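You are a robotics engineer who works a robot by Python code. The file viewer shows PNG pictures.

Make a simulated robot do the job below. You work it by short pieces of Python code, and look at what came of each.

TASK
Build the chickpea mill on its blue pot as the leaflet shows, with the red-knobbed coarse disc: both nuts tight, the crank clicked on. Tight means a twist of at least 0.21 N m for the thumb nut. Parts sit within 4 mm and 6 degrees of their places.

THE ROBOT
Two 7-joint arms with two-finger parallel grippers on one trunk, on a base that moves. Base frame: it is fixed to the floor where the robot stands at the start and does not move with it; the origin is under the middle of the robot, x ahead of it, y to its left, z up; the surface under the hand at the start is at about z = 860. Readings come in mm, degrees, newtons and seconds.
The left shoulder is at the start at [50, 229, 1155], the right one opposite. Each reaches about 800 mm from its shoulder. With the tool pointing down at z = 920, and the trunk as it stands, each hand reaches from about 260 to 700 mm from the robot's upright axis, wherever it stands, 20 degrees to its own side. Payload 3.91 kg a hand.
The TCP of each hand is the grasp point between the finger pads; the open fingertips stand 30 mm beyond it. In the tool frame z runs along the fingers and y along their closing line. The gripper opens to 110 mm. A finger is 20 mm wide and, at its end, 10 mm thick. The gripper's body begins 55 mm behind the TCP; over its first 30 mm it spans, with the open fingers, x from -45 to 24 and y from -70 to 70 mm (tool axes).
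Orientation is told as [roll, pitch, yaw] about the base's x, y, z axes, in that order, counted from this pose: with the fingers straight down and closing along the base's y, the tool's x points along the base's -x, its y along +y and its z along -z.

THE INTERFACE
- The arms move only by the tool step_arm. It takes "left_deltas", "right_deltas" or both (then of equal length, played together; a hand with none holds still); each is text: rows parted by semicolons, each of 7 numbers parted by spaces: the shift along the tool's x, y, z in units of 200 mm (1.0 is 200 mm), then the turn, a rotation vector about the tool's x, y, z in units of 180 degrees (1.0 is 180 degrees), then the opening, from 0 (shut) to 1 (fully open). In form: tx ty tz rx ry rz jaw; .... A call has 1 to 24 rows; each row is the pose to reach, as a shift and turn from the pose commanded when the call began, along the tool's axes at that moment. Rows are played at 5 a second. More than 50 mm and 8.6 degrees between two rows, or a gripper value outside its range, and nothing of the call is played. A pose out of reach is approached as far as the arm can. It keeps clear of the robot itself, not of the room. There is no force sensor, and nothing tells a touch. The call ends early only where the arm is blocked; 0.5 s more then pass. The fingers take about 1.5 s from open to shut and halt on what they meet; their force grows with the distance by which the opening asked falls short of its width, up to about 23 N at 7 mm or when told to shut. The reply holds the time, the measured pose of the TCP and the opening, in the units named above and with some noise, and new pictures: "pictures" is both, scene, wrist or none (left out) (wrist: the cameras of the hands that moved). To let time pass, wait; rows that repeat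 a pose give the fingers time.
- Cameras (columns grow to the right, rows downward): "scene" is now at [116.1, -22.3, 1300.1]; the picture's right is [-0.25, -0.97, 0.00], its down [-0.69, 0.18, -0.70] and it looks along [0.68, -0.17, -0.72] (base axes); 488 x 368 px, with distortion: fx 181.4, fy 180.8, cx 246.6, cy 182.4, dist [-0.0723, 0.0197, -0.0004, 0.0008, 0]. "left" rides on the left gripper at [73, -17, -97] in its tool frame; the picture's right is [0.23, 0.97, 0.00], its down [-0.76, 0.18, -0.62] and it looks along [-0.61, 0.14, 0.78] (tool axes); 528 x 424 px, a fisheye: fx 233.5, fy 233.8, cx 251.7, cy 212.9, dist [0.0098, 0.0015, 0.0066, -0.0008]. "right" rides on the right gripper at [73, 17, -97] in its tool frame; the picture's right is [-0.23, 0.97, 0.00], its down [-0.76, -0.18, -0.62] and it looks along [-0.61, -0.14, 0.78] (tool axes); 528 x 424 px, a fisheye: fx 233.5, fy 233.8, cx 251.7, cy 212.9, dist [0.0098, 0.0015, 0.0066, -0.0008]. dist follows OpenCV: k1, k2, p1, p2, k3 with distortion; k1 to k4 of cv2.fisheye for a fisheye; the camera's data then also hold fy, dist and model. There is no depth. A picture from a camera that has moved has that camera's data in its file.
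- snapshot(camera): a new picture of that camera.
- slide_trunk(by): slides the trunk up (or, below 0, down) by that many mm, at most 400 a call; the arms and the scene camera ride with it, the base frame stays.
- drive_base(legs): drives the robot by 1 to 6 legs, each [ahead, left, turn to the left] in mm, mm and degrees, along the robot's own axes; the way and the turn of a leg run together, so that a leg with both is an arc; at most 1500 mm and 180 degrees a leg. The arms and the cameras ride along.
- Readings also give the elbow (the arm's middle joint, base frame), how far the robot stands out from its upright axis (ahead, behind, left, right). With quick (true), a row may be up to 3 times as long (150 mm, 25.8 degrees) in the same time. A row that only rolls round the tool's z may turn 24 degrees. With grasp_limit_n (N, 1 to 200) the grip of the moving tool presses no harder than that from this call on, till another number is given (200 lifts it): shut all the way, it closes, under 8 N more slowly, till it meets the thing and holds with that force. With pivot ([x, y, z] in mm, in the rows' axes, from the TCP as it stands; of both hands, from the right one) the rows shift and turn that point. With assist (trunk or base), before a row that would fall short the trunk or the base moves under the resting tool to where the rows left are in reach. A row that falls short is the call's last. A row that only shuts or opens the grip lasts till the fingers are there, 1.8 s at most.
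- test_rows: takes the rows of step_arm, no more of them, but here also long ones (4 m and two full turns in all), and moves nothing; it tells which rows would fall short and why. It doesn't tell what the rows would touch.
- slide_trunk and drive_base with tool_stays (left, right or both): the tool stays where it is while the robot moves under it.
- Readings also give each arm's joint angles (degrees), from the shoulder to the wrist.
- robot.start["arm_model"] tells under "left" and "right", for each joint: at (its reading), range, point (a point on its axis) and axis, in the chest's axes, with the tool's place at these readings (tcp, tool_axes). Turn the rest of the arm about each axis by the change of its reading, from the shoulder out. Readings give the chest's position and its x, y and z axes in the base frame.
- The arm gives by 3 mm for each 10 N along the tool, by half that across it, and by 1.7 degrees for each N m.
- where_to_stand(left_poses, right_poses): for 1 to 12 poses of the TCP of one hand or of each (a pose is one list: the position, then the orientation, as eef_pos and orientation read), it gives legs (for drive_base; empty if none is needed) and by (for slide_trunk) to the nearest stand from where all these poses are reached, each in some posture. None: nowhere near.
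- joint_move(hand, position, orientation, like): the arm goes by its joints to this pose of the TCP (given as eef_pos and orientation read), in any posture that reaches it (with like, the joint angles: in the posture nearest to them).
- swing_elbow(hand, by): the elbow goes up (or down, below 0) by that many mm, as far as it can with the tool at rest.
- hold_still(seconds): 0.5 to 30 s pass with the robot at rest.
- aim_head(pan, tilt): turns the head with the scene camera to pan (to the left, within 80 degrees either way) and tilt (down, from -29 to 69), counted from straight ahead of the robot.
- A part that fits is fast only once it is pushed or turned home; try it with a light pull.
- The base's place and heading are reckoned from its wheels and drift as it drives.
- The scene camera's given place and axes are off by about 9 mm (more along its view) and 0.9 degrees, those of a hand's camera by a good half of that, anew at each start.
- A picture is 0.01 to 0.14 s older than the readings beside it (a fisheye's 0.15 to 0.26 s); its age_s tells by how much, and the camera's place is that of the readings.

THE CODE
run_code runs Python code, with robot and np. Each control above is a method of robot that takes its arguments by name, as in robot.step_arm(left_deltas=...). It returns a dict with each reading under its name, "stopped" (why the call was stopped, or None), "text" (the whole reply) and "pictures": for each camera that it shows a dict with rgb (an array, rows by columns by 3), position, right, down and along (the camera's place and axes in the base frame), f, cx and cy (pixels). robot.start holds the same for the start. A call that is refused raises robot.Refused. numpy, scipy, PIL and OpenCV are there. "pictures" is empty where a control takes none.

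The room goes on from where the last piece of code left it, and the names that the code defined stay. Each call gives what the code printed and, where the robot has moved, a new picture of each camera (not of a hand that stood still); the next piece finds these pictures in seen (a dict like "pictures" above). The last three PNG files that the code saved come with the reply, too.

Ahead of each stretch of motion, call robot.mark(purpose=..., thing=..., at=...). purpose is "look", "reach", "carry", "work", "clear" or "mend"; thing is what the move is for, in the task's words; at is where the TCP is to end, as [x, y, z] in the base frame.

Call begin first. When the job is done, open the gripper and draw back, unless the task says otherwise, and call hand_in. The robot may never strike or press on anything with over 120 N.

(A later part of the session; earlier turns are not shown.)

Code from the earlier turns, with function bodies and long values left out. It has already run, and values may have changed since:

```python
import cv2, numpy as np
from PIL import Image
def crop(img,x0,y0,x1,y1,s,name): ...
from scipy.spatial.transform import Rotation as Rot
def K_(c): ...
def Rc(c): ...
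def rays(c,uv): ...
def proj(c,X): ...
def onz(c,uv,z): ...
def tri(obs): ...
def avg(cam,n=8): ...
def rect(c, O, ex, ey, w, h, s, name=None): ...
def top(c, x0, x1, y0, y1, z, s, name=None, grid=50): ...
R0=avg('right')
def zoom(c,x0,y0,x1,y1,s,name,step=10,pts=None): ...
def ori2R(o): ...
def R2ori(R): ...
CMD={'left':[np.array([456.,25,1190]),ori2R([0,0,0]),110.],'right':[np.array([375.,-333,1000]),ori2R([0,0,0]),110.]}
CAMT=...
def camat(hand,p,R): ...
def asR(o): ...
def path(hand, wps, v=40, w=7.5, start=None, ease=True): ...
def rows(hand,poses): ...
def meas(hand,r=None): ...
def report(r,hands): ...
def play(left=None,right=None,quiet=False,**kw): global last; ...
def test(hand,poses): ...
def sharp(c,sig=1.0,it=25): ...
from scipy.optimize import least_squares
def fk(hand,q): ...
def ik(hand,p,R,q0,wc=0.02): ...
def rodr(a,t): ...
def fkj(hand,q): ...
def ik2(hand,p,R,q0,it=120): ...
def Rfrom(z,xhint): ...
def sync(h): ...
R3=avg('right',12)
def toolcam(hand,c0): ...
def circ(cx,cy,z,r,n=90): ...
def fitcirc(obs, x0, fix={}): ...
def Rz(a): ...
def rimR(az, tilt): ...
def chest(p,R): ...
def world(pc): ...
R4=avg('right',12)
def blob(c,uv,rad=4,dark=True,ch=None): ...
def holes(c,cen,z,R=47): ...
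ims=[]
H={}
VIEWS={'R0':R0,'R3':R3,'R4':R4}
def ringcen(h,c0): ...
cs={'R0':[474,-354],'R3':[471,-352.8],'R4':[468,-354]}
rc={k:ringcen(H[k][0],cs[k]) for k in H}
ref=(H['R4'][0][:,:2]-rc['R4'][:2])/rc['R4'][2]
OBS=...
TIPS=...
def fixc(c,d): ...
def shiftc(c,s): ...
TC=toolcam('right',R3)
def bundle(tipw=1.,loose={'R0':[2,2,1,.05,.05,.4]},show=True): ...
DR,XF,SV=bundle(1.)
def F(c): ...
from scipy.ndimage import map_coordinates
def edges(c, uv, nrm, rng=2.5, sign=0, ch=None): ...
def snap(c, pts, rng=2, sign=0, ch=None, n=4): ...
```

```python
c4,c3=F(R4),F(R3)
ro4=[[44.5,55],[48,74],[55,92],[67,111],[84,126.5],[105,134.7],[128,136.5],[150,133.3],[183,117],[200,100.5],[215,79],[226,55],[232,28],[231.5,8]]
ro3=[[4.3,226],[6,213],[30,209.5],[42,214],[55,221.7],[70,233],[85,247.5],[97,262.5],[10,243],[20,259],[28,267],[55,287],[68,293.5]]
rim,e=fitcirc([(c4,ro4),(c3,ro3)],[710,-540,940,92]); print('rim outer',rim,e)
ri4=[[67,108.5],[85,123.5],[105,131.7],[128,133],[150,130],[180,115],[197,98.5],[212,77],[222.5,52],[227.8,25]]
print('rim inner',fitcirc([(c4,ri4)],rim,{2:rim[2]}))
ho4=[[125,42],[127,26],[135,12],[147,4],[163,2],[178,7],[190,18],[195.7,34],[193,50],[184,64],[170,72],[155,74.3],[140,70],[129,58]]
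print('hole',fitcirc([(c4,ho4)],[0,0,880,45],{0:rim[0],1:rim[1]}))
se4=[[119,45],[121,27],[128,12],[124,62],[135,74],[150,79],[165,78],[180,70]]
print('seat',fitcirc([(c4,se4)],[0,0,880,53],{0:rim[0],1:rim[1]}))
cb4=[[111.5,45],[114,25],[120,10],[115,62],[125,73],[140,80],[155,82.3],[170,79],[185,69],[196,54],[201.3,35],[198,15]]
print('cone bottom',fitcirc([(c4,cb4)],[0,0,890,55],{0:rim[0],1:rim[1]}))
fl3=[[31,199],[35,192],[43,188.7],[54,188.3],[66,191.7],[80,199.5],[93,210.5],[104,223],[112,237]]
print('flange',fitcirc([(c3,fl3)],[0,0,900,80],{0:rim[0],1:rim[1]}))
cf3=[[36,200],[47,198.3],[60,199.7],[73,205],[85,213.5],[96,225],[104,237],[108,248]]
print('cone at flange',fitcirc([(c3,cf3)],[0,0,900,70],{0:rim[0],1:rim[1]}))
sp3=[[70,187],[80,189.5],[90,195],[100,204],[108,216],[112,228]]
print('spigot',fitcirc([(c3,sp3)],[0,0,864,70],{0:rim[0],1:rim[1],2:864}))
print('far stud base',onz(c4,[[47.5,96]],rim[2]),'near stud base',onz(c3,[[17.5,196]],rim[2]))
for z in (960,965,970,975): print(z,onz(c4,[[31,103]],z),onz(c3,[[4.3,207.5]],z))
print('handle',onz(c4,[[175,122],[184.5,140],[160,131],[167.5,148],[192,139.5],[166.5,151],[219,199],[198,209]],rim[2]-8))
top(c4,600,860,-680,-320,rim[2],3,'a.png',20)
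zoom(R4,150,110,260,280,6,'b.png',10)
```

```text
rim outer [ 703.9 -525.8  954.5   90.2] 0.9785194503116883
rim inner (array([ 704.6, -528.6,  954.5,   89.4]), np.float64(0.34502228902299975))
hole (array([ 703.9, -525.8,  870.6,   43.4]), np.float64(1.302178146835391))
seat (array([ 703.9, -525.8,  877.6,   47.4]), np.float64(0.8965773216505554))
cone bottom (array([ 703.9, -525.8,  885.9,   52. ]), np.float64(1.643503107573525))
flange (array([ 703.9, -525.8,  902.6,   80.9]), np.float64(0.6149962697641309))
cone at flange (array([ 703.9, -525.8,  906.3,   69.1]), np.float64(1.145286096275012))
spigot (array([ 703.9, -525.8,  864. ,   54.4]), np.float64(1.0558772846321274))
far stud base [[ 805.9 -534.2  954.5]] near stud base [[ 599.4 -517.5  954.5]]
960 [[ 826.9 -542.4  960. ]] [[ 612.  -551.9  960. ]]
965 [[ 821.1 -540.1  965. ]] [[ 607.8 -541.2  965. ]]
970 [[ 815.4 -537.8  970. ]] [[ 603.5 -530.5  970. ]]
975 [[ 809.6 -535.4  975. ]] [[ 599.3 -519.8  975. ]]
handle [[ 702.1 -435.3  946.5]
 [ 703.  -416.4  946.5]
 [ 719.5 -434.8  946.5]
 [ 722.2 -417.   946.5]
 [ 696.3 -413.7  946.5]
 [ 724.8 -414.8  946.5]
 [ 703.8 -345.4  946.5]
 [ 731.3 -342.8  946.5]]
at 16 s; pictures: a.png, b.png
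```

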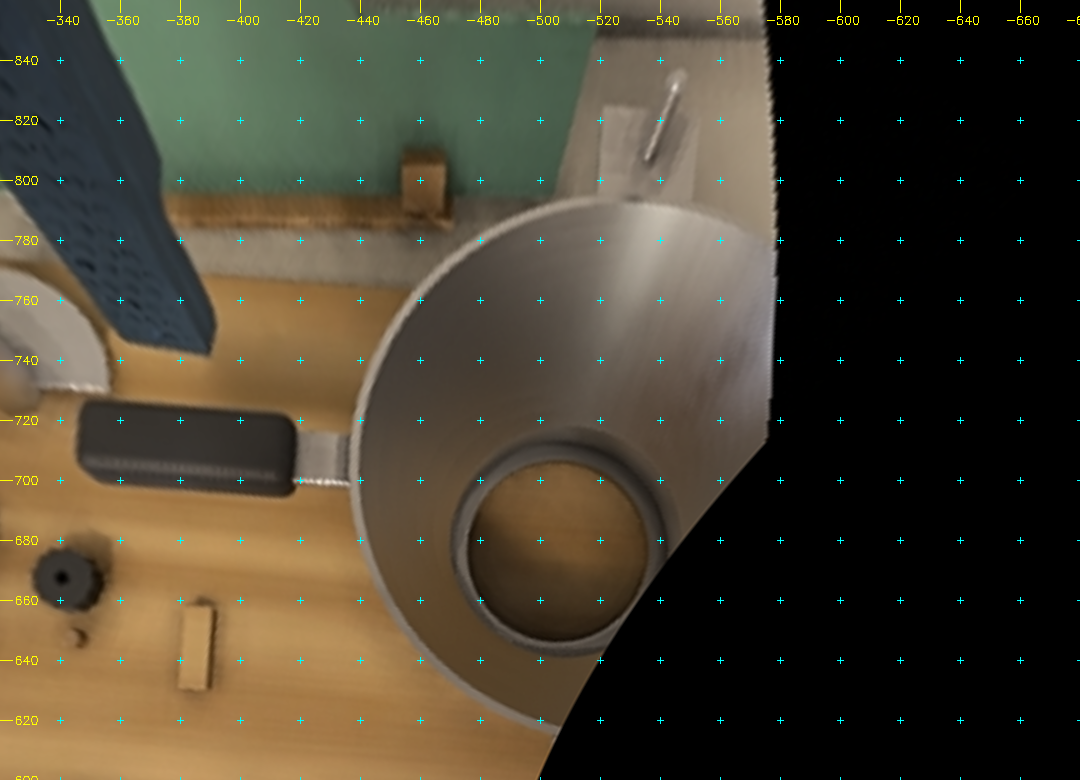

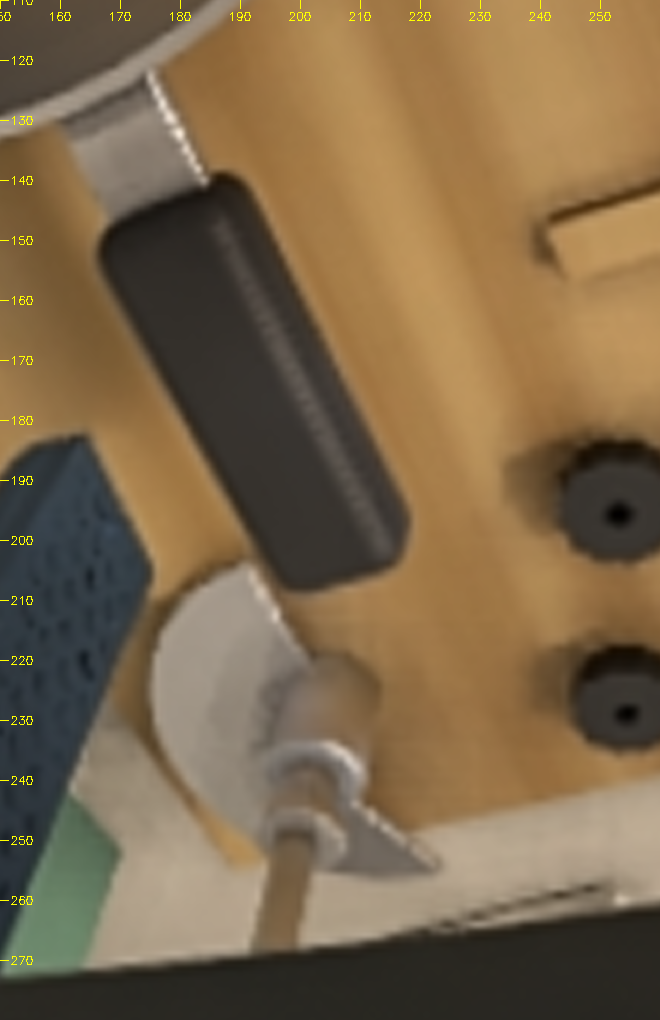

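```python
BC=np.array([704,-526.,954.5]); AZ=63; TILT=27.5
Rg,u=rimR(AZ,TILT); pg=BC+u*89+Rg[:,2]*4
pB=pg-Rg[:,2]*70; print(pg,pB)
Rp,u2=rimR(AZ-90,TILT); pp=np.array([521,128,998.])+u2*87
test('right',path('right',[(pB,Rg,44),(pg,Rg,None),(pg+[0,0,110],Rg,None),(pp+[0,0,65],Rp,None),(pp,Rp,None)],v=45,w=8))
robot.mark(purpose='reach',thing='mill bowl',at=list(pg))
play(right=path('right',[(pB,Rg,44)],v=45,w=8))
R5=avg('right',12); c5=F(R5)
zoom(R5,0,0,528,290,2.8,'a.png',20,proj(c5,np.r_[circ(*BC,90.3),circ(BC[0],BC[1],886,52),circ(BC[0],BC[1],903,81)]))
```

```text
[ 743.6 -448.3  951. ] [ 758.2 -419.5 1013. ]
every row is in reach
right pos [ 757.2 -418.3 1014.5] ori [ 27.6   0.  153.2] gap 43.7 err [-1.   1.2  1.5] [-0.1  0.   0.2] j [  91.8   47.5  -88.1   47.9   67.4 -111.4 -141.8] t 17.9
at 18 s; pictures: scene, right, a.png
```

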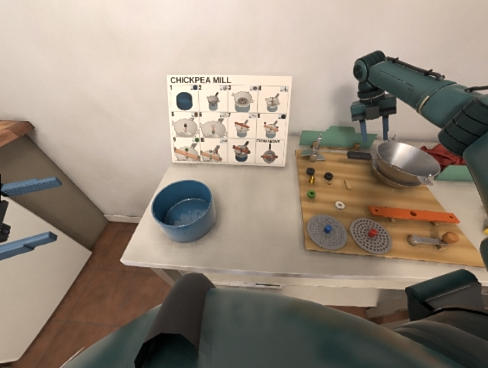

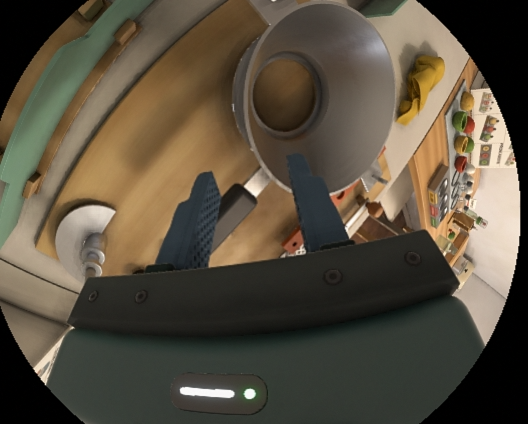

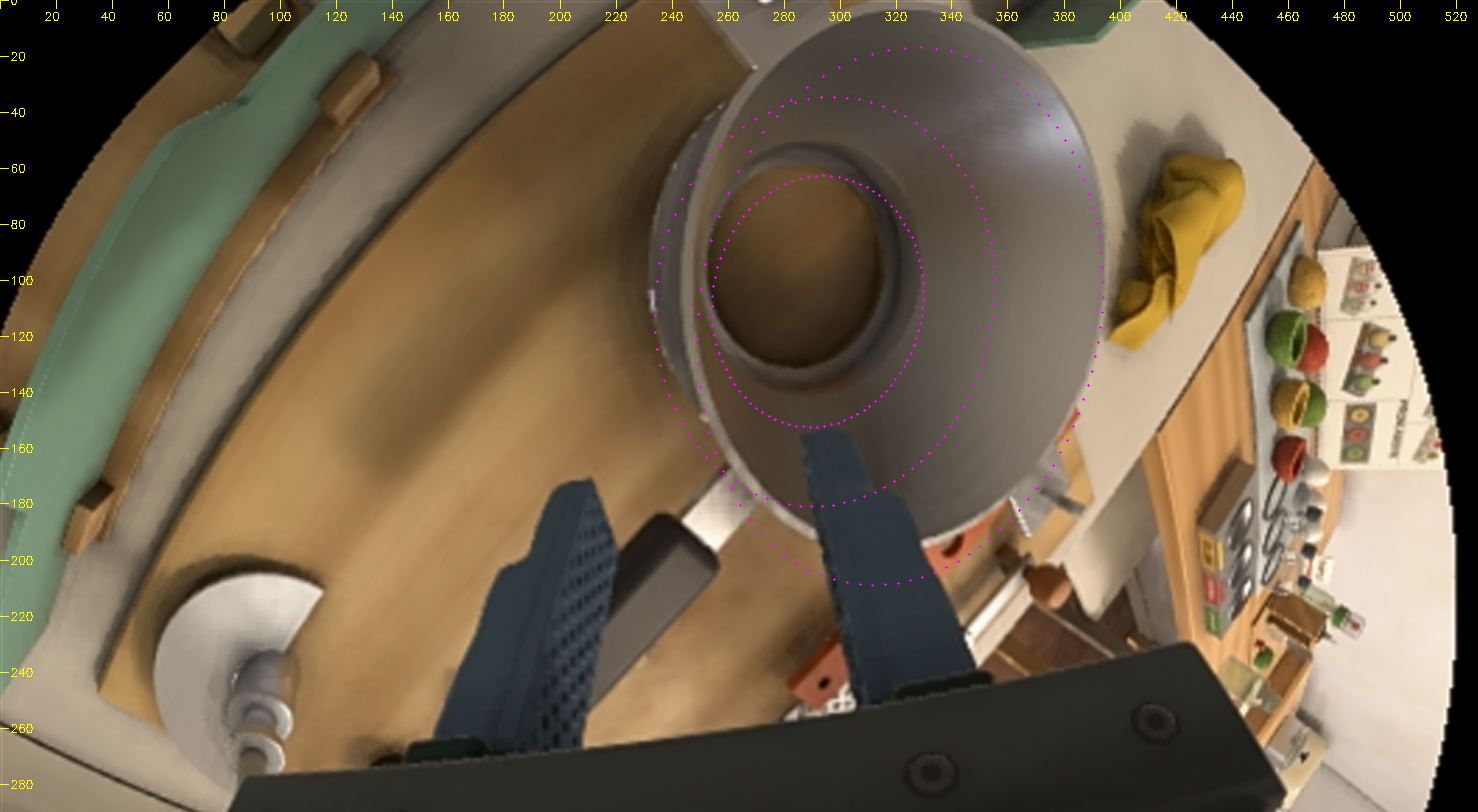

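```python
zoom(R5,220,0,410,260,5,'a.png',10)
VIEWS['R5']=R5
OBS+=[('R5','barL',blob(R5,[294.6,243.8],4.2),.7)]
print(OBS[-1])
```

```text
('R5', 'barL', array([294.2, 243.8]), 0.7)
at 18 s; pictures: a.png
```

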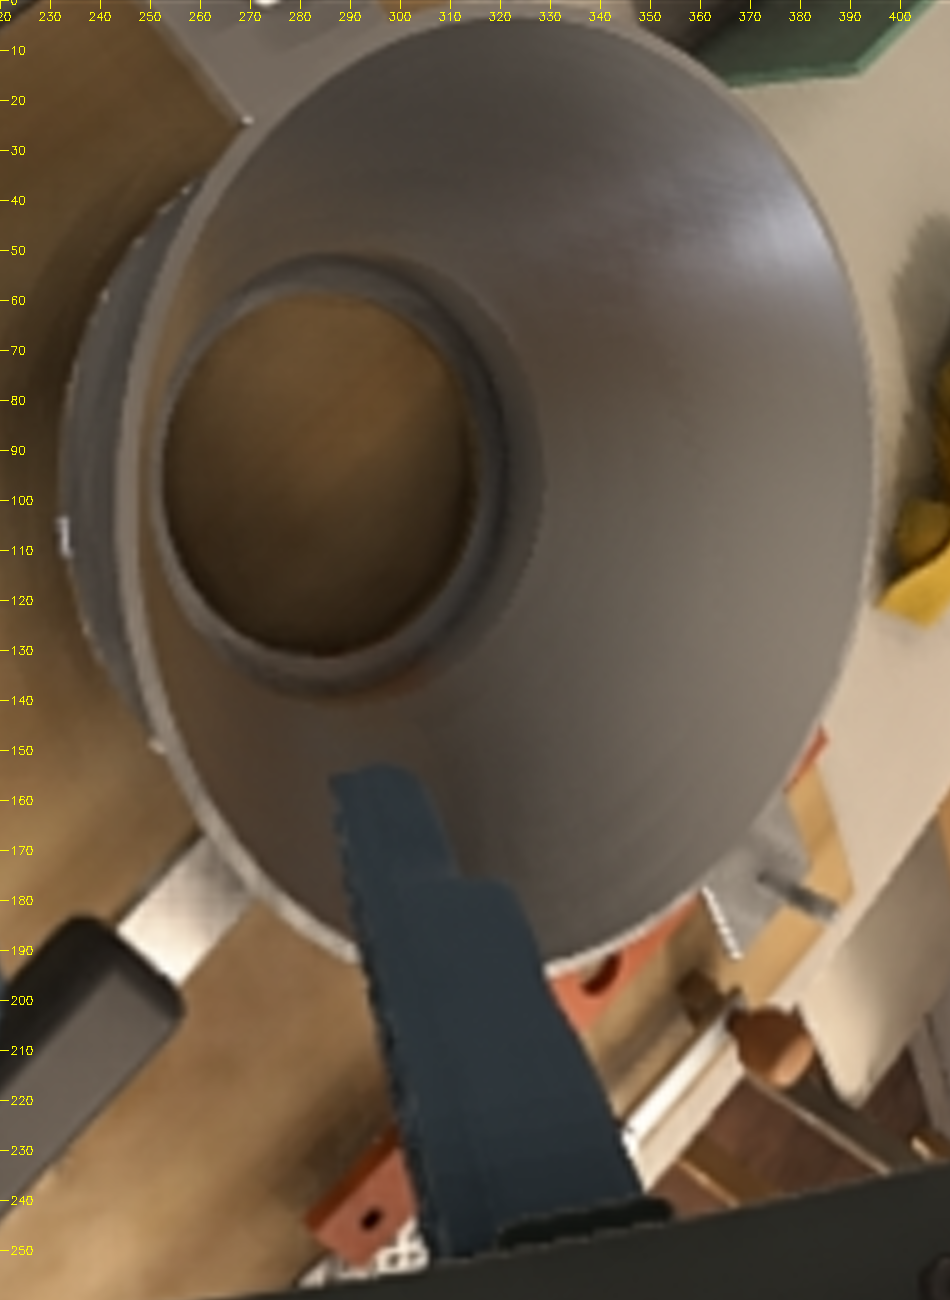

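```python
ro5=[[270,24],[259,39],[250,56],[244.5,75],[242.5,95],[244,118],[248.5,140],[257,160],[272,180],[287,191.5]]
ro5b=[[349,5],[362,14],[375,29],[386,48],[393,70],[395.7,92],[394.5,115],[389,137]]
ho5=[[252.5,95],[255,79],[262,68],[272,60.5],[284,58.3],[297,62],[308,72],[314.5,86],[315.5,101],[311,115],[301,126],[285,131.3],[270,128],[259,118],[254,107]]
CIR={'rim':[[704,-526,954,90.],[('R4',snap(R4,ro4[4:],1.3,n=2)),('R3',np.array(ro3)),('R5',snap(R5,ro5,1.3,n=2)),('R5',snap(R5,ro5b,1.3,n=2))]],
     'hole':[[704,-526,871,43.],[('R4',snap(R4,ho4,1.5,n=2)),('R5',snap(R5,ho5,1.5,n=2))]]}
def cres(c,uv,y):
    X=onz(c,uv,y[2]); v=X[:,:2]-y[:2]; v/=np.linalg.norm(v,axis=1)[:,None]
    Q=np.c_[y[:2]+v*y[3],np.full(len(v),y[2])]; T_=np.c_[-v[:,1],v[:,0],np.zeros(len(v))]
    a=proj(c,Q); t=proj(c,Q+T_*.1)-a; t/=np.linalg.norm(t,axis=1)[:,None]; e=np.array(uv)-a
    return e[:,0]*t[:,1]-e[:,1]*t[:,0]
TIPS=[([10,54.85,30],[340.5,145.9]),([-10,54.85,30],[341.9,175.4]),([10,-54.85,30],[164.6,182.2]),([-10,-54.85,30],[175.8,205.3]),([10,-21.85,30],[211.5,171]),([10,21.85,30],[285.8,155.3])]
def bundle(tipw=1.,loose={'R0':[2,2,1,.05,.05,.4]},show=True,tipsd=(10,1,1)):
    fs=sorted({o[1] for o in OBS if sum(p[1]==o[1] for p in OBS)>1}); O=[o for o in OBS if o[1] in fs]
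    vs=sorted({o[0] for o in O}|{v for k in CIR for v,_ in CIR[k][1]}); cn=list(CIR)
    X0=np.array([tri([(VIEWS[o[0]],o[2]) for o in O if o[1]==f])[0] for f in fs])
    G={v:([fs.index(o[1]) for o in O if o[0]==v],np.array([o[2] for o in O if o[0]==v]),np.array([o[3] for o in O if o[0]==v])) for v in vs}
    nv=len(vs); tp=np.array([t[0] for t in TIPS],float); tu=np.array([t[1] for t in TIPS]); n1=9+6*nv; n2=n1+4*len(cn)
    def tipf(x): return tp+np.c_[np.sign(tp[:,0])*x[7],np.sign(tp[:,1])*x[8],np.full(len(tp),x[6])]
    def f(x):
        d=x[:6]; S=x[9:n1].reshape(-1,6); C=x[n1:n2].reshape(-1,4); X=x[n2:].reshape(-1,3); r=[d/np.array([3,3,5,.4,.4,.4]),x[6:9]/np.array(tipsd)]
        cam={v:shiftc(fixc(VIEWS[v],d),S[i]) for i,v in enumerate(vs)}
        for i,v in enumerate(vs):
            idx,uv,w=G[v]
            if len(idx): r.append(((proj(cam[v],X[idx])-uv)*w[:,None]/.25).ravel())
            r.append(S[i]/np.array(loose.get(v,[.3,.3,.3,.06,.06,.06])))
        for j,k in enumerate(cn):
            for v,uv in CIR[k][1]: r.append(cres(cam[v],uv,C[j])/.8)
        r.append(((proj(fixc(TC,d),tipf(x))-tu)*tipw/.5).ravel())
        return np.concatenate(r)
    s=least_squares(f,np.r_[np.zeros(n1),np.ravel([CIR[k][0] for k in cn]),X0.ravel()],loss='soft_l1',f_scale=2,x_scale='jac')
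    sd=np.sqrt(np.diag(np.linalg.inv(s.jac.T@s.jac)))
    d=s.x[:6]; X=dict(zip(fs,s.x[n2:].reshape(-1,3))); S=dict(zip(vs,s.x[9:n1].reshape(-1,6))); X.update(zip(cn,s.x[n1:n2].reshape(-1,4)))
    if show:
        with np.printoptions(precision=2):
            print('d',d,'sd',sd[:6],'chi2',np.sum(s.fun**2),'n',len(s.fun),'cam in tool',fixc(TC,d)['position'])
            print('tip dz,dx,dy',s.x[6:9],sd[6:9],'res',(proj(fixc(TC,d),tipf(s.x))-tu).ravel())
            for v in vs: print(v,S[v])
        for k in X:
            if not (k[0]=='h' and k[1:].isdigit()): print(k,X[k])
        print('disc z',np.mean([X[k][2] for k in fs if k[0]=='h' and k[1:].isdigit()]))
    return d,X,S
bundle(0.); DR,XF,SV=bundle(1.)
```

```text
d [-4.76  0.66  9.79  0.31 -0.02 -0.91] sd [1.27 2.   2.41 0.17 0.23 0.26] chi2 740.2518124293387 n 465 cam in tool [ 67.13  11.15 -89.47]
tip dz,dx,dy [-0.  0. -0.] [10.  1.  1.] res [ 9.71  1.27  8.27  1.48  4.73 -0.9   5.41  1.29  7.95 -1.16  8.76  0.25]
R0 [ 0.74 -0.87 -0.69  0.    0.    0.36]
R3 [-0.04  0.47 -0.22  0.1  -0.   -0.01]
R4 [ 0.5  -1.82  0.01 -0.53 -0.04  0.12]
R5 [-0.46  0.24  0.28  0.04  0.02 -0.2 ]
barL [ 546.5 -395.9  877.5]
barM [ 539.2 -501.5  876.4]
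collar [ 606.7 -221.8  872.1]
nutA [ 691.6 -297.5  873.5]
nutB [ 712.9 -240.1  873.6]
redtop [ 479.1 -359.7  878.6]
washer [ 573.2 -303.1  862.8]
rim [ 714.  -533.   946.3   94.3]
hole [ 712.7 -533.8  858.    45.2]
disc z 860.6923737178895
d [ 1.13  4.33  2.13  0.19 -0.54 -0.51] sd [0.39 1.84 2.12 0.17 0.15 0.13] chi2 777.4015578029597 n 465 cam in tool [ 67.65  17.32 -97.74]
tip dz,dx,dy [-5.   -0.25  0.45] [2.89 0.19 0.35] res [ 0.39  0.41 -0.06 -0.52 -0.25 -0.12  0.3   0.51  0.36 -0.48  0.03  0.07]
R0 [-3.1   0.23 -1.18  0.    0.01  0.35]
R3 [-0.09  0.22 -0.38  0.09  0.02 -0.02]
R4 [ 2.4  -1.26  0.2  -0.45 -0.09  0.08]
R5 [-0.63  0.4   0.24  0.07  0.04 -0.71]
barL [ 543.7 -392.7  884. ]
barM [ 535.2 -499.2  883.1]
collar [ 606.4 -217.7  878.6]
nutA [ 691.2 -294.9  880.1]
nutB [ 713.3 -237.2  880.2]
redtop [ 476.2 -355.4  884.7]
washer [ 571.7 -299.4  869. ]
rim [ 710.6 -533.4  953.9   95.4]
hole [ 709.6 -533.9  864.3   45.7]
disc z 866.6416533231791
at 18 s; pictures: none, as the robot has not moved
```

```python
last=robot.hold_still(seconds=0.6); report(last,['right']); print(last['chest position'],last['robot x, y, heading'])
R5b=avg('right',12); print(R5b['position'],R5['position'],R5b['age_s'])
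print(blob(R5b,[294.6,243.8],4.2),blob(R5,[294.6,243.8],4.2))
for k in CIR:
    for v,uv in CIR[k][1]: print(k,v,cres(shiftc(fixc(VIEWS[v],DR),SV[v]),uv,XF[k]))
for o in OBS:
    if o[1] in XF and not (o[1][0]=='h' and o[1][1:].isdigit()): print(o[0],o[1],proj(shiftc(fixc(VIEWS[o[0]],DR),SV[o[0]]),XF[o[1]])[0]-o[2])
```

```text
right pos [ 757.2 -418.1 1014.6] ori [ 27.6   0.1 153. ] gap 43.7 err [-1.   1.4  1.6] [-0.1 -0.  -0. ] j [  91.8   47.6  -88.1   48.1   67.4 -111.3 -141.5] t 18.5
[121.2, -49.2, 1157.6] [118.0, -48.5, 15.5]
[ 834.8 -425.5 1107.3] [ 836.6 -424.4 1106.5] 0.235
[287.4 247.6] [294.2 243.8]
rim R4 [ 0.9  0.9  1.3  1.   0.5  0.5 -1.   0.1  0.   0.  -0.3 -0.4 -0.4 -0.6 -0.5 -0.9 -0.9 -0.6]
rim R3 [ 1.   1.8  2.1  1.3  1.1  1.1  1.7  2.7  0.2 -0.7 -0.2  0.6  0.8]
rim R5 [ 0.2 -0.3 -0.5 -0.7 -0.7 -0.9 -0.6 -0.6 -0.4 -0.1 -0.1  0.2  0.7  0.3  0.7  0.6]
rim R5 [ 0.2  0.1  0.1 -0.1  1.6  0.7 -0.5 -0.8  0.5  0.3 -0.8 -2. ]
hole R4 [ 1.3  0.9 -0.3 -0.3 -0.3 -0.2  0.2  0.2  0.3  0.   0.1  0.2  0.2 -0.1 -0.2 -0.1 -0.2  0.1 -0.3 -0.3 -0.3 -0.4  1.2]
hole R5 [ 0.2 -0.3 -0.2  0.  -0.2 -0.1 -0.3 -0.3 -0.2 -0.3  0.8 -0.5  1.1 -0.7  0.7  0.6 -0.6 -0.8 -0.6 -0.4 -0.3 -0.2 -0.   0.   0.5  0.3  0.3  0.3  0.
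 -0.2]
R3 washer [0.1 0.1]
R4 washer [ 0.1 -0.1]
R3 collar [-0.  -0.1]
R4 collar [-0.1  0.1]
R3 nutA [0.1 0.2]
R4 nutA [ 0.1 -0.2]
R3 nutB [0.1 0.1]
R4 nutB [ 0.  -0.1]
R3 barL [-0.1 -0.1]
R4 barL [-0.1 -0.5]
R0 barL [0.1 0.2]
R3 barM [-0.1  0. ]
R0 barM [ 0.1 -0.1]
R0 redtop [-0.1  0.1]
R3 redtop [ 0.1 -0.1]
R4 redtop [-0.1  0. ]
R5 barL [-6.3  2.5]
at 18 s; pictures: scene
```

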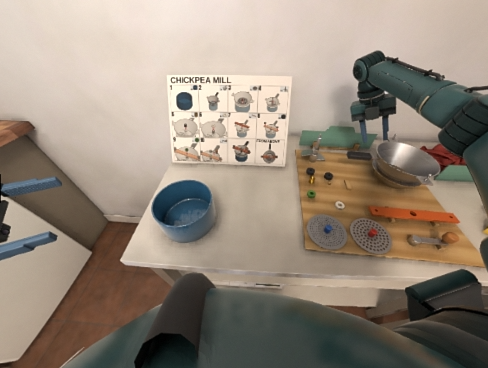

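```python
def look(*cams,n=10,wait=0.6):
    global last
    if wait: last=robot.hold_still(seconds=wait)
    out=[avg(c,n) for c in cams]; return out[0] if len(out)==1 else out
R5=R5b; VIEWS['R5']=R5
zoom(R5,220,0,410,260,5,'a.png',10)
zoom(R5,30,140,310,290,4.5,'b.png',10)
```

```text
at 18 s; pictures: a.png, b.png
```

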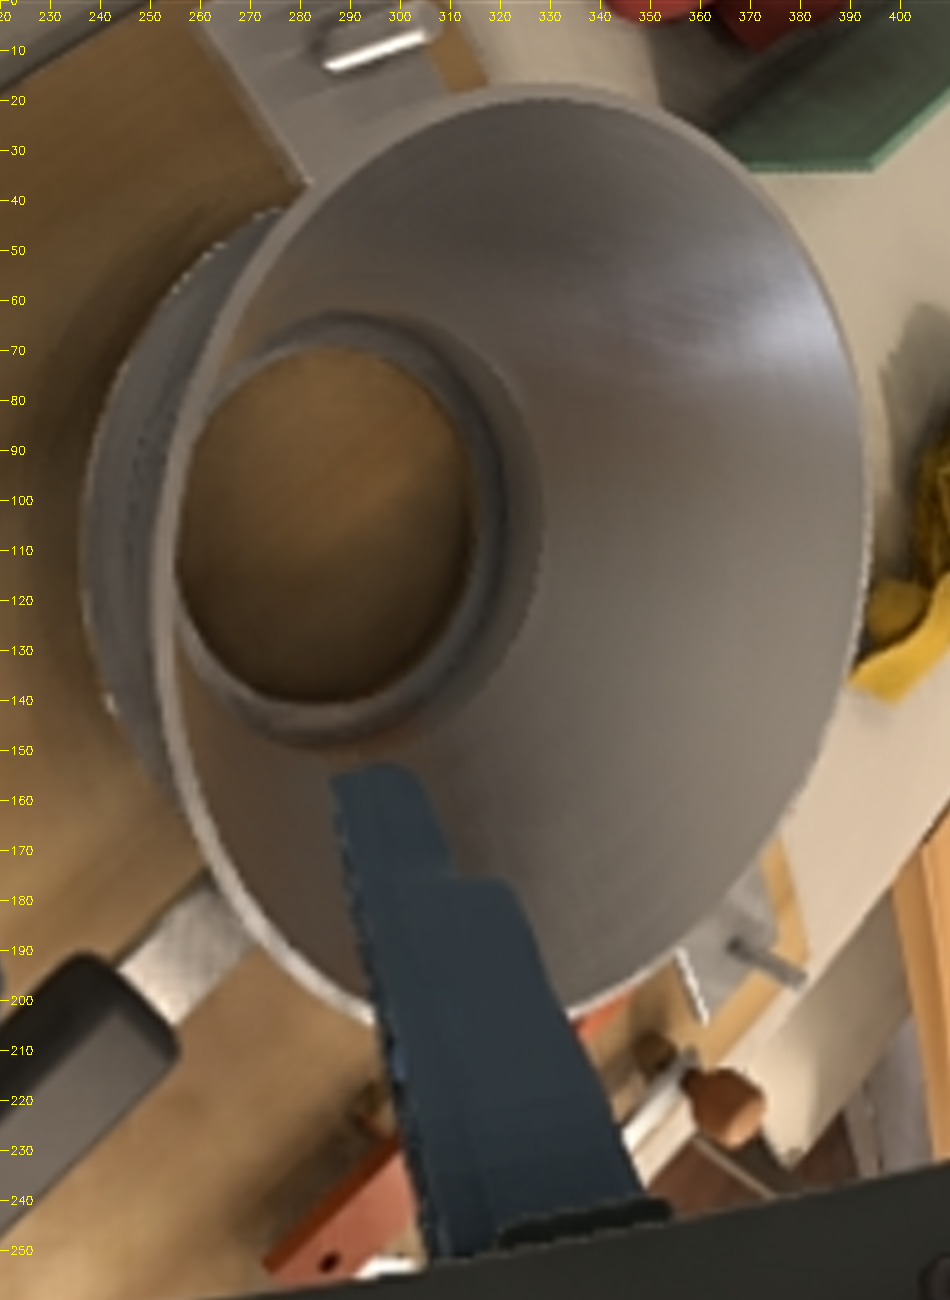

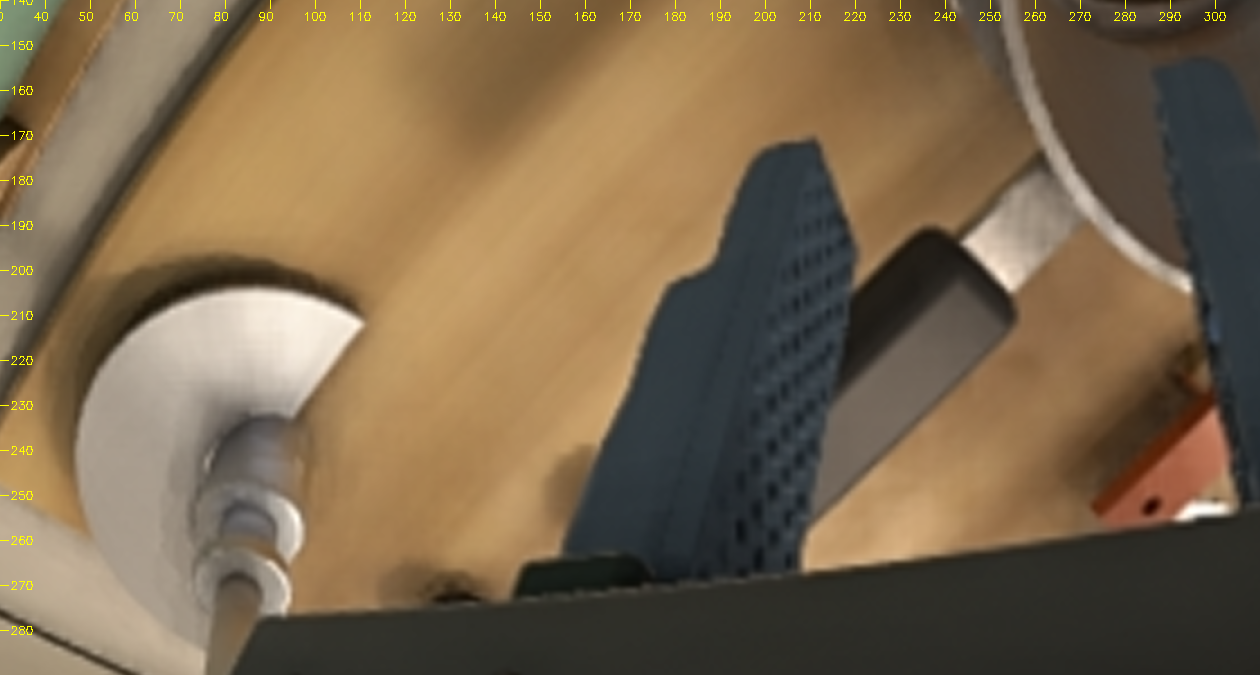

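```python
ro5=[[277,42],[266,58],[258,76],[252.5,96],[250.3,118],[251.3,140],[256,161],[261,174],[274,192],[291,203.5]]
ro5b=[[322,17.3],[335,16.7],[349,20],[362,27],[376,41],[386,58],[392,77],[394.5,98],[393,120],[389,138],[381,158]]
ho5=[[264,80],[273,72],[286,69.3],[299,72.3],[309,82],[314.5,96],[315,111],[310,125],[299,136],[284,140.8],[270,138],[259,127]]
OBS=[o for o in OBS if o[0]!='R5']+[('R5','barL',blob(R5,[285.8,252.4],3.6),.7)]; print(OBS[-1])
ro3b=[[4.3,226],[6,213],[30,209],[42,213.3],[55,221],[70,232],[85,246],[97,261.5],[10,243],[20,259],[28,267],[55,287],[68,293.5]]
CIR={'rim':[[704,-526,954,90.],[('R4',snap(R4,ro4[4:],1.3,n=2)),('R3',np.array(ro3b)),('R5',snap(R5,ro5,1.3,n=2)),('R5',np.array(ro5b))]],
     'hole':[[704,-526,871,43.],[('R4',snap(R4,ho4,1.5,n=2)),('R5',snap(R5,ho5,1.5,n=2))]]}
OBS+=[('R3','studNbase',np.array([17.2,195.7]),.2),('R5','studNbase',np.array([367,189]),.2),('R3','studNtop',np.array([4,208]),.2),('R5','studNtop',np.array([380.5,195.8]),.2),
      ('R4','blade',np.array([191.5,203.7]),.4),('R5','blade',np.array([111,211.7]),.4)]
LO={'R0':[2,2,1,.05,.05,.4],'R3':[1,1,1,.15,.15,.3],'R4':[.8,.8,.8,.15,.15,.15]}
bundle(0.,LO); DR,XF,SV=bundle(1.,LO)
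```

```text
('R5', 'barL', array([285.7, 252.5]), 0.7)
d [ 0.32  0.49  3.29 -0.02 -0.33 -0.58] sd [1.29 2.28 2.32 0.14 0.21 0.23] chi2 54.149793415974116 n 473 cam in tool [ 70.05  17.06 -94.44]
tip dz,dx,dy [ 0.  0. -0.] [10.  1.  1.] res [-1.37  1.93 -1.86  1.05  1.97  0.06  2.49  0.9   2.17  0.04 -0.8   1.37]
R0 [ 0.26 -0.01  0.02  0.   -0.    0.23]
R3 [-0.09  0.31  1.8  -0.01 -0.06 -0.18]
R4 [ 0.08  0.12  0.04 -0.02 -0.01 -0.09]
R5 [-0.01 -0.04 -0.13  0.   -0.01  0.02]
barL [ 542.  -391.3  886.1]
barM [ 533.5 -496.2  885.4]
blade [ 780.9 -310.1  870.6]
collar [ 603.4 -219.2  881.8]
nutA [ 687.2 -295.3  882.8]
nutB [ 708.9 -238.4  883.2]
redtop [ 475.3 -354.9  886.6]
studNbase [ 598.3 -521.4  956.5]
studNtop [ 598.5 -522.6  977.8]
washer [ 569.4 -299.6  871.8]
rim [ 703.4 -528.9  956.9   91.2]
hole [ 703.8 -529.1  868.9   44.1]
disc z 868.9923733281332
d [ 0.87  1.68  3.91 -0.05 -0.41 -0.49] sd [0.4  1.33 1.54 0.13 0.15 0.13] chi2 60.380659976169525 n 473 cam in tool [ 68.64  17.29 -94.7 ]
tip dz,dx,dy [-1.51 -0.18  0.7 ] [2.13 0.18 0.35] res [ 0.15  0.52 -0.36 -0.45 -0.31 -0.14  0.27  0.48  0.05 -0.41  0.13  0.1 ]
R0 [ 0.79  0.76  0.06  0.   -0.01  0.27]
R3 [-0.28  0.2   1.89 -0.02 -0.04 -0.18]
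R4 [ 0.07 -0.06 -0.12 -0.04 -0.01 -0.09]
R5 [-0.   -0.03 -0.12  0.   -0.    0.02]
barL [ 542.6 -390.4  887.6]
barM [ 534.  -494.5  887. ]
blade [ 780.3 -310.1  872.4]
collar [ 604.  -219.3  883.3]
nutA [ 687.2 -295.1  884.4]
nutB [ 708.9 -238.6  884.8]
redtop [ 476.4 -353.9  888.1]
studNbase [ 598.4 -519.8  957.7]
studNtop [ 598.6 -520.9  978.8]
washer [ 570.1 -299.1  873.4]
rim [ 702.8 -527.5  958.1   90.6]
hole [ 703.2 -527.6  870.6   43.9]
disc z 870.5677484470391
at 18 s; pictures: none, as the robot has not moved
```

```python
def V(k): return shiftc(fixc(VIEWS[k],DR),SV[k]) if k in SV else F(VIEWS[k])
c3,c4,c5=V('R3'),V('R4'),V('R5'); rim=XF['rim']
cb5=[[286,62],[298,63],[310,68],[320,77],[327,92],[329,105],[327,120],[320,134],[310,144],[297,150],[285,150],[270,145]]
cb=fitcirc([(c4,cb4),(c5,cb5)],[703,-528,886,53]); print('cone bottom',cb)
fl5=[[273,42],[262,50],[252,61],[244,75],[238.5,92],[236,110],[237,127],[242,142],[250,156]]
print('flange',fitcirc([(c3,fl3),(c5,fl5)],[0,0,900,80],{0:rim[0],1:rim[1]}))
print('cone at flange',fitcirc([(c3,cf3)],[0,0,900,70],{0:rim[0],1:rim[1]}))
print('slope',np.degrees(np.arctan((rim[3]-2.5-cb[0][3])/(rim[2]-cb[0][2]))))
print('far stud',onz(c5,[[284,12]],rim[2]),onz(c5,[[305.5,6]],978.5),onz(c4,[[47.5,96]],rim[2]),onz(c4,[[31,103]],978.5))
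print('handle corner',tri([(c4,[167.5,148]),(c5,[244,194])]),tri([(c4,[184.5,140]),(c5,[255,204.5])]))
```

```text
cone bottom (array([ 702.5, -527.9,  886.3,   52.5]), np.float64(0.829093656197858))
flange (array([ 702.8, -527.5,  905.2,   79.6]), np.float64(0.4901557979404812))
cone at flange (array([ 702.8, -527.5,  910. ,   69.1]), np.float64(1.066502987534046))
slope 26.351006773331576
far stud [[ 806.8 -533.1  958.1]] [[ 805.2 -535.5  978.5]] [[ 803.7 -534.   958.1]] [[ 807.4 -535.3  978.5]]
handle corner (array([ 720.6, -418.2,  951.5]), [0.2, 0.2]) (array([ 702.7, -417.3,  949.1]), [0.4, 0.4])
at 18 s; pictures: none, as the robot has not moved
```

```python
BC=np.array([702.8,-527.7,957.5]); TILT=27
Rg,u=rimR(AZ,TILT); pg=BC+u*89.2+Rg[:,2]*4
def off(h='right'):
    return meas(h)[0]-CMD[h][0]
o=off(); print(o)
robot.mark(purpose='reach',thing='mill bowl',at=list(pg))
play(right=path('right',[(pg-o-Rg[:,2]*20,Rg,30,25),(pg-o,Rg,26,10)]))
print('target',pg)
play(right=path('right',[(None,None,0)]))
R6=look('right'); report(last,['right']); c6=F(R6)
zoom(R6,0,0,528,290,2.8,'a.png',20,proj(c6,np.r_[circ(*BC,90.6),circ(BC[0],BC[1],870.6,43.9)]))
```

```text
[-1.   1.4  1.6]
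right pos [ 741.1 -452.2  952.8] ori [ 27.2   0.2 153. ] gap 26.0 err [-2.4 -0.9  0.4] [-0.3 -0.1 -0. ] j [  85.9   53.5  -90.2   52.7   69.6 -103.6 -139.8] t 20.0
target [ 742.5 -449.8  953.9]
right pos [ 741.2 -452.3  952.4] ori [ 26.8   0.2 153. ] gap 3.7 err [-2.3 -1.   0. ] [ 0.1 -0.3  0. ] j [  85.9   53.6  -90.1   52.9   69.8 -103.4 -139.8] t 20.8
right pos [ 741.2 -452.4  952.4] ori [ 26.6   0.2 153.1] gap 3.7 err [-2.3 -1.1  0. ] [ 0.3 -0.4  0.1] j [  85.9   53.7  -90.1   52.9   69.8 -103.4 -139.8] t 21.4
at 21 s; pictures: scene, right, a.png
```

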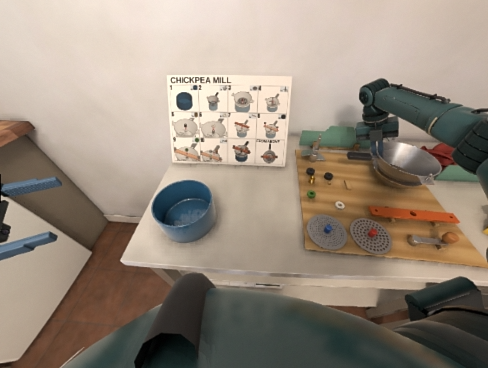

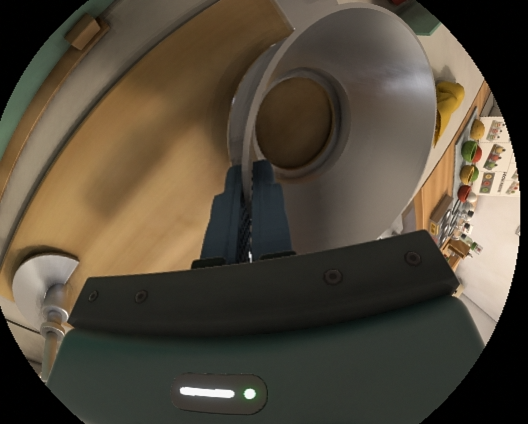

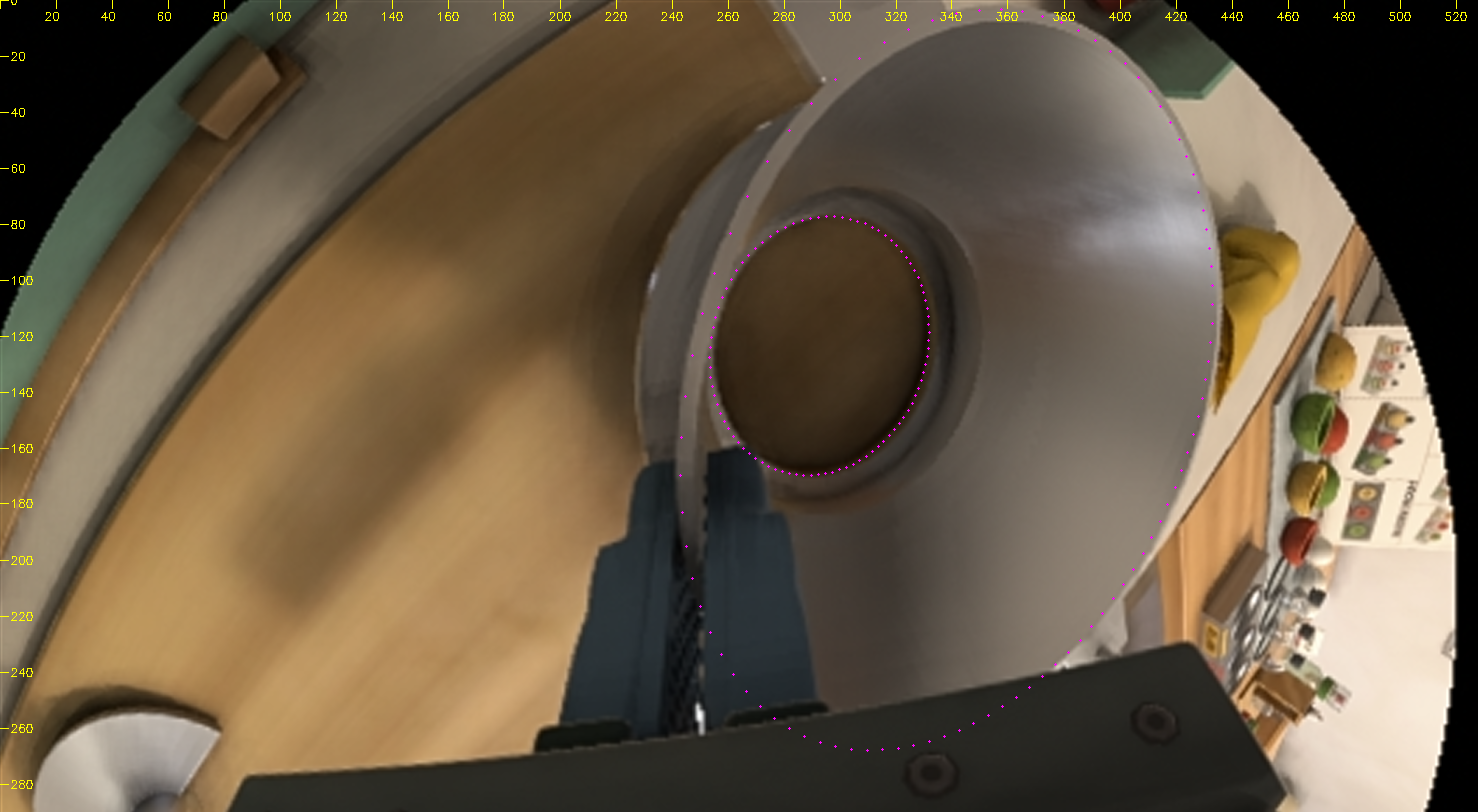

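```python
pm,Rm=meas('right'); relB=Rm.T@(BC-pm); print(relB)
Rg_c=CMD['right'][1].copy()
POT=np.array([521,128,948.])
def bowlpose(cen,ang): 
    R=Rz(ang)@Rg_c; return np.array(cen)-R@relB,R
robot.mark(purpose='carry',thing='mill bowl',at=list(bowlpose([521,128,1000],-90)[0]))
p0=CMD['right'][0]
pl=path('right',[(p0+[0,0,8],None,None,8),(p0+[0,0,30],None,None,22)])
play(right=pl)
R7=look('right'); report(last,['right']); c7=F(R7)
pm,Rm=meas('right'); bc=pm+Rm@relB
zoom(R7,0,0,528,290,2.8,'a.png',20,proj(c7,np.r_[circ(*bc,90.6),circ(bc[0],bc[1],bc[2]-87,43.9)]))
print(np.abs(R7['rgb'].astype(int)-R6['rgb'])[0:250,300:430].mean())
```

```text
[-0.2 77.9 33.3]
right pos [ 742.7 -453.2  980.7] ori [ 26.9   0.  153. ] gap 3.7 err [-0.8 -1.9 -1.7] [ 0.1 -0.  -0. ] j [  88.8   54.   -89.4   53.3   68.9 -106.9 -141.1] t 22.5
right pos [ 742.7 -453.1  980.5] ori [ 26.9   0.  153. ] gap 3.7 err [-0.8 -1.8 -1.9] [ 0.1 -0.  -0. ] j [  88.8   54.   -89.4   53.3   68.9 -106.8 -141.1] t 23.1
10.201005128205129
at 23 s; pictures: scene, right, a.png
```

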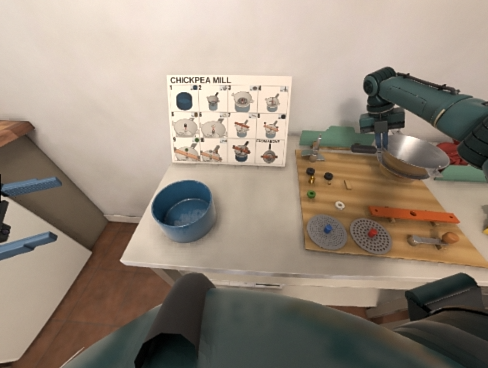

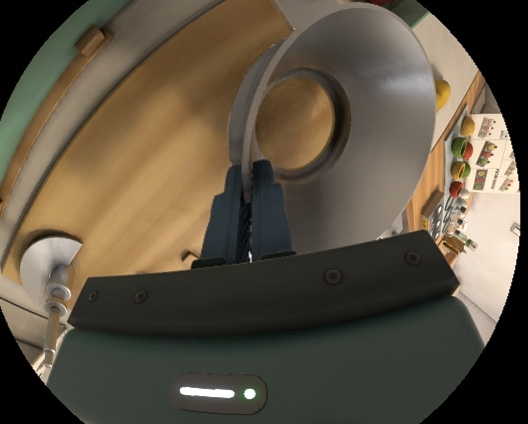

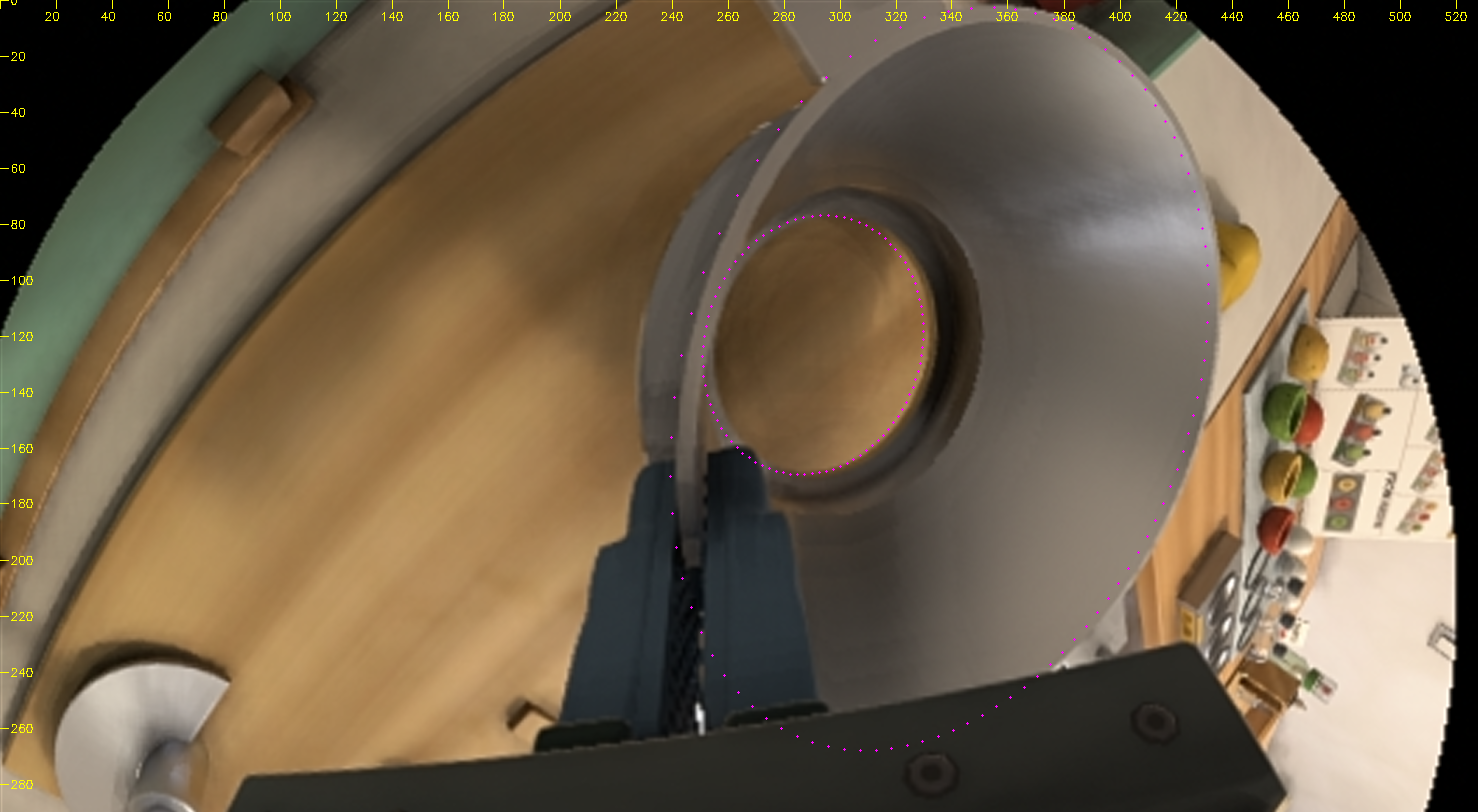

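```python
def camintool(c,h='right',r=None):
    p,R=meas(h,r); M=R.T@Rc(c); return R.T@(c['position']-p),np.degrees(Rot.from_matrix(CAMT[h][1].T@M).as_rotvec())
with np.printoptions(precision=2):
    print('R7',camintool(R7)); print('R0',camintool(R0,r=robot.start),camintool(robot.start['pictures']['right'],r=robot.start))
    for i in range(4):
        r=robot.snapshot(camera='right'); c=r['pictures']['right']; print(c['position'],c['along'],c['age_s'],r['taken'])
    c=seen['right']; print('seen',c['position'],camintool(c))
    print(last['right_eef_pos'],last['chest position'])
```

```text
R7 (array([ 72.27,  16.89, -98.07]), array([ 0.17, -0.01, -0.08]))
R0 (array([ 72.4 ,  17.23, -96.73]), array([0.15, 0.21, 0.03])) (array([ 72.4 ,  17.23, -96.73]), array([0.15, 0.21, 0.03]))
[ 820.4 -459.8 1075.6] [-0.64  0.07 -0.76] 0.235 
[ 820.4 -459.8 1075.6] [-0.64  0.07 -0.76] 0.235 
[ 820.4 -459.8 1075.6] [-0.64  0.07 -0.76] 0.235 
[ 820.4 -459.8 1075.6] [-0.64  0.07 -0.76] 0.235 
seen [ 820.4 -459.8 1075.6] (array([ 72.27,  16.89, -98.07]), array([ 0.17, -0.01, -0.08]))
[742.7, -453.1, 980.5] [121.5, -49.5, 1157.8]
at 23 s; pictures: none, as the robot has not moved
```

```python
RD={'R5':([757.2,-418.1,1014.6],[27.6,0.1,153.0]),'R6':([741.2,-452.4,952.4],[26.6,0.2,153.1]),'R7':([742.7,-453.1,980.5],[26.9,0,153.])}
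VIEWS.update(R6=R6,R7=R7)
Mnom=CAMT['right'][1]@Rot.from_rotvec(np.radians([.15,.15,0])).as_matrix()
def fromread(c,p,o):
    R=asR(o); e=dict(c); e['position']=np.array(p)+R@np.array([72.4,17.2,-96.7]); e['right'],e['down'],e['along']=(R@Mnom).T; return e
for k in RD:
    a=fromread(VIEWS[k],*RD[k]); print(k,VIEWS[k]['position']-a['position'],np.round(np.degrees(Rot.from_matrix(Rc(VIEWS[k])@Rc(a).T).as_rotvec()),2).tolist())
ims=[]
for nm,fn in (('place',lambda k:F(VIEWS[k])),('read',lambda k:F(fromread(VIEWS[k],*RD[k])))):
    row=[top(fn(k),730,840,-330,-230,872,4,grid=20) for k in RD]; ims.append(np.hstack(row))
Image.fromarray(np.vstack(ims)).save('a.png')
ims=[zoom(R6,40,230,110,300,6,None),zoom(R7,40,215,110,285,6,None),zoom(R5,70,180,140,250,6,None)]
Image.fromarray(np.hstack(ims)).save('b.png')
```

```text
R5 [-0.2 -0.9 -1.1] [0.13, -0.07, -0.14]
R6 [1.6 2.  0.2] [-0.02, -0.1, -0.14]
R7 [0.3 0.9 1.1] [0.11, -0.13, -0.01]
at 23 s; pictures: a.png, b.png
```

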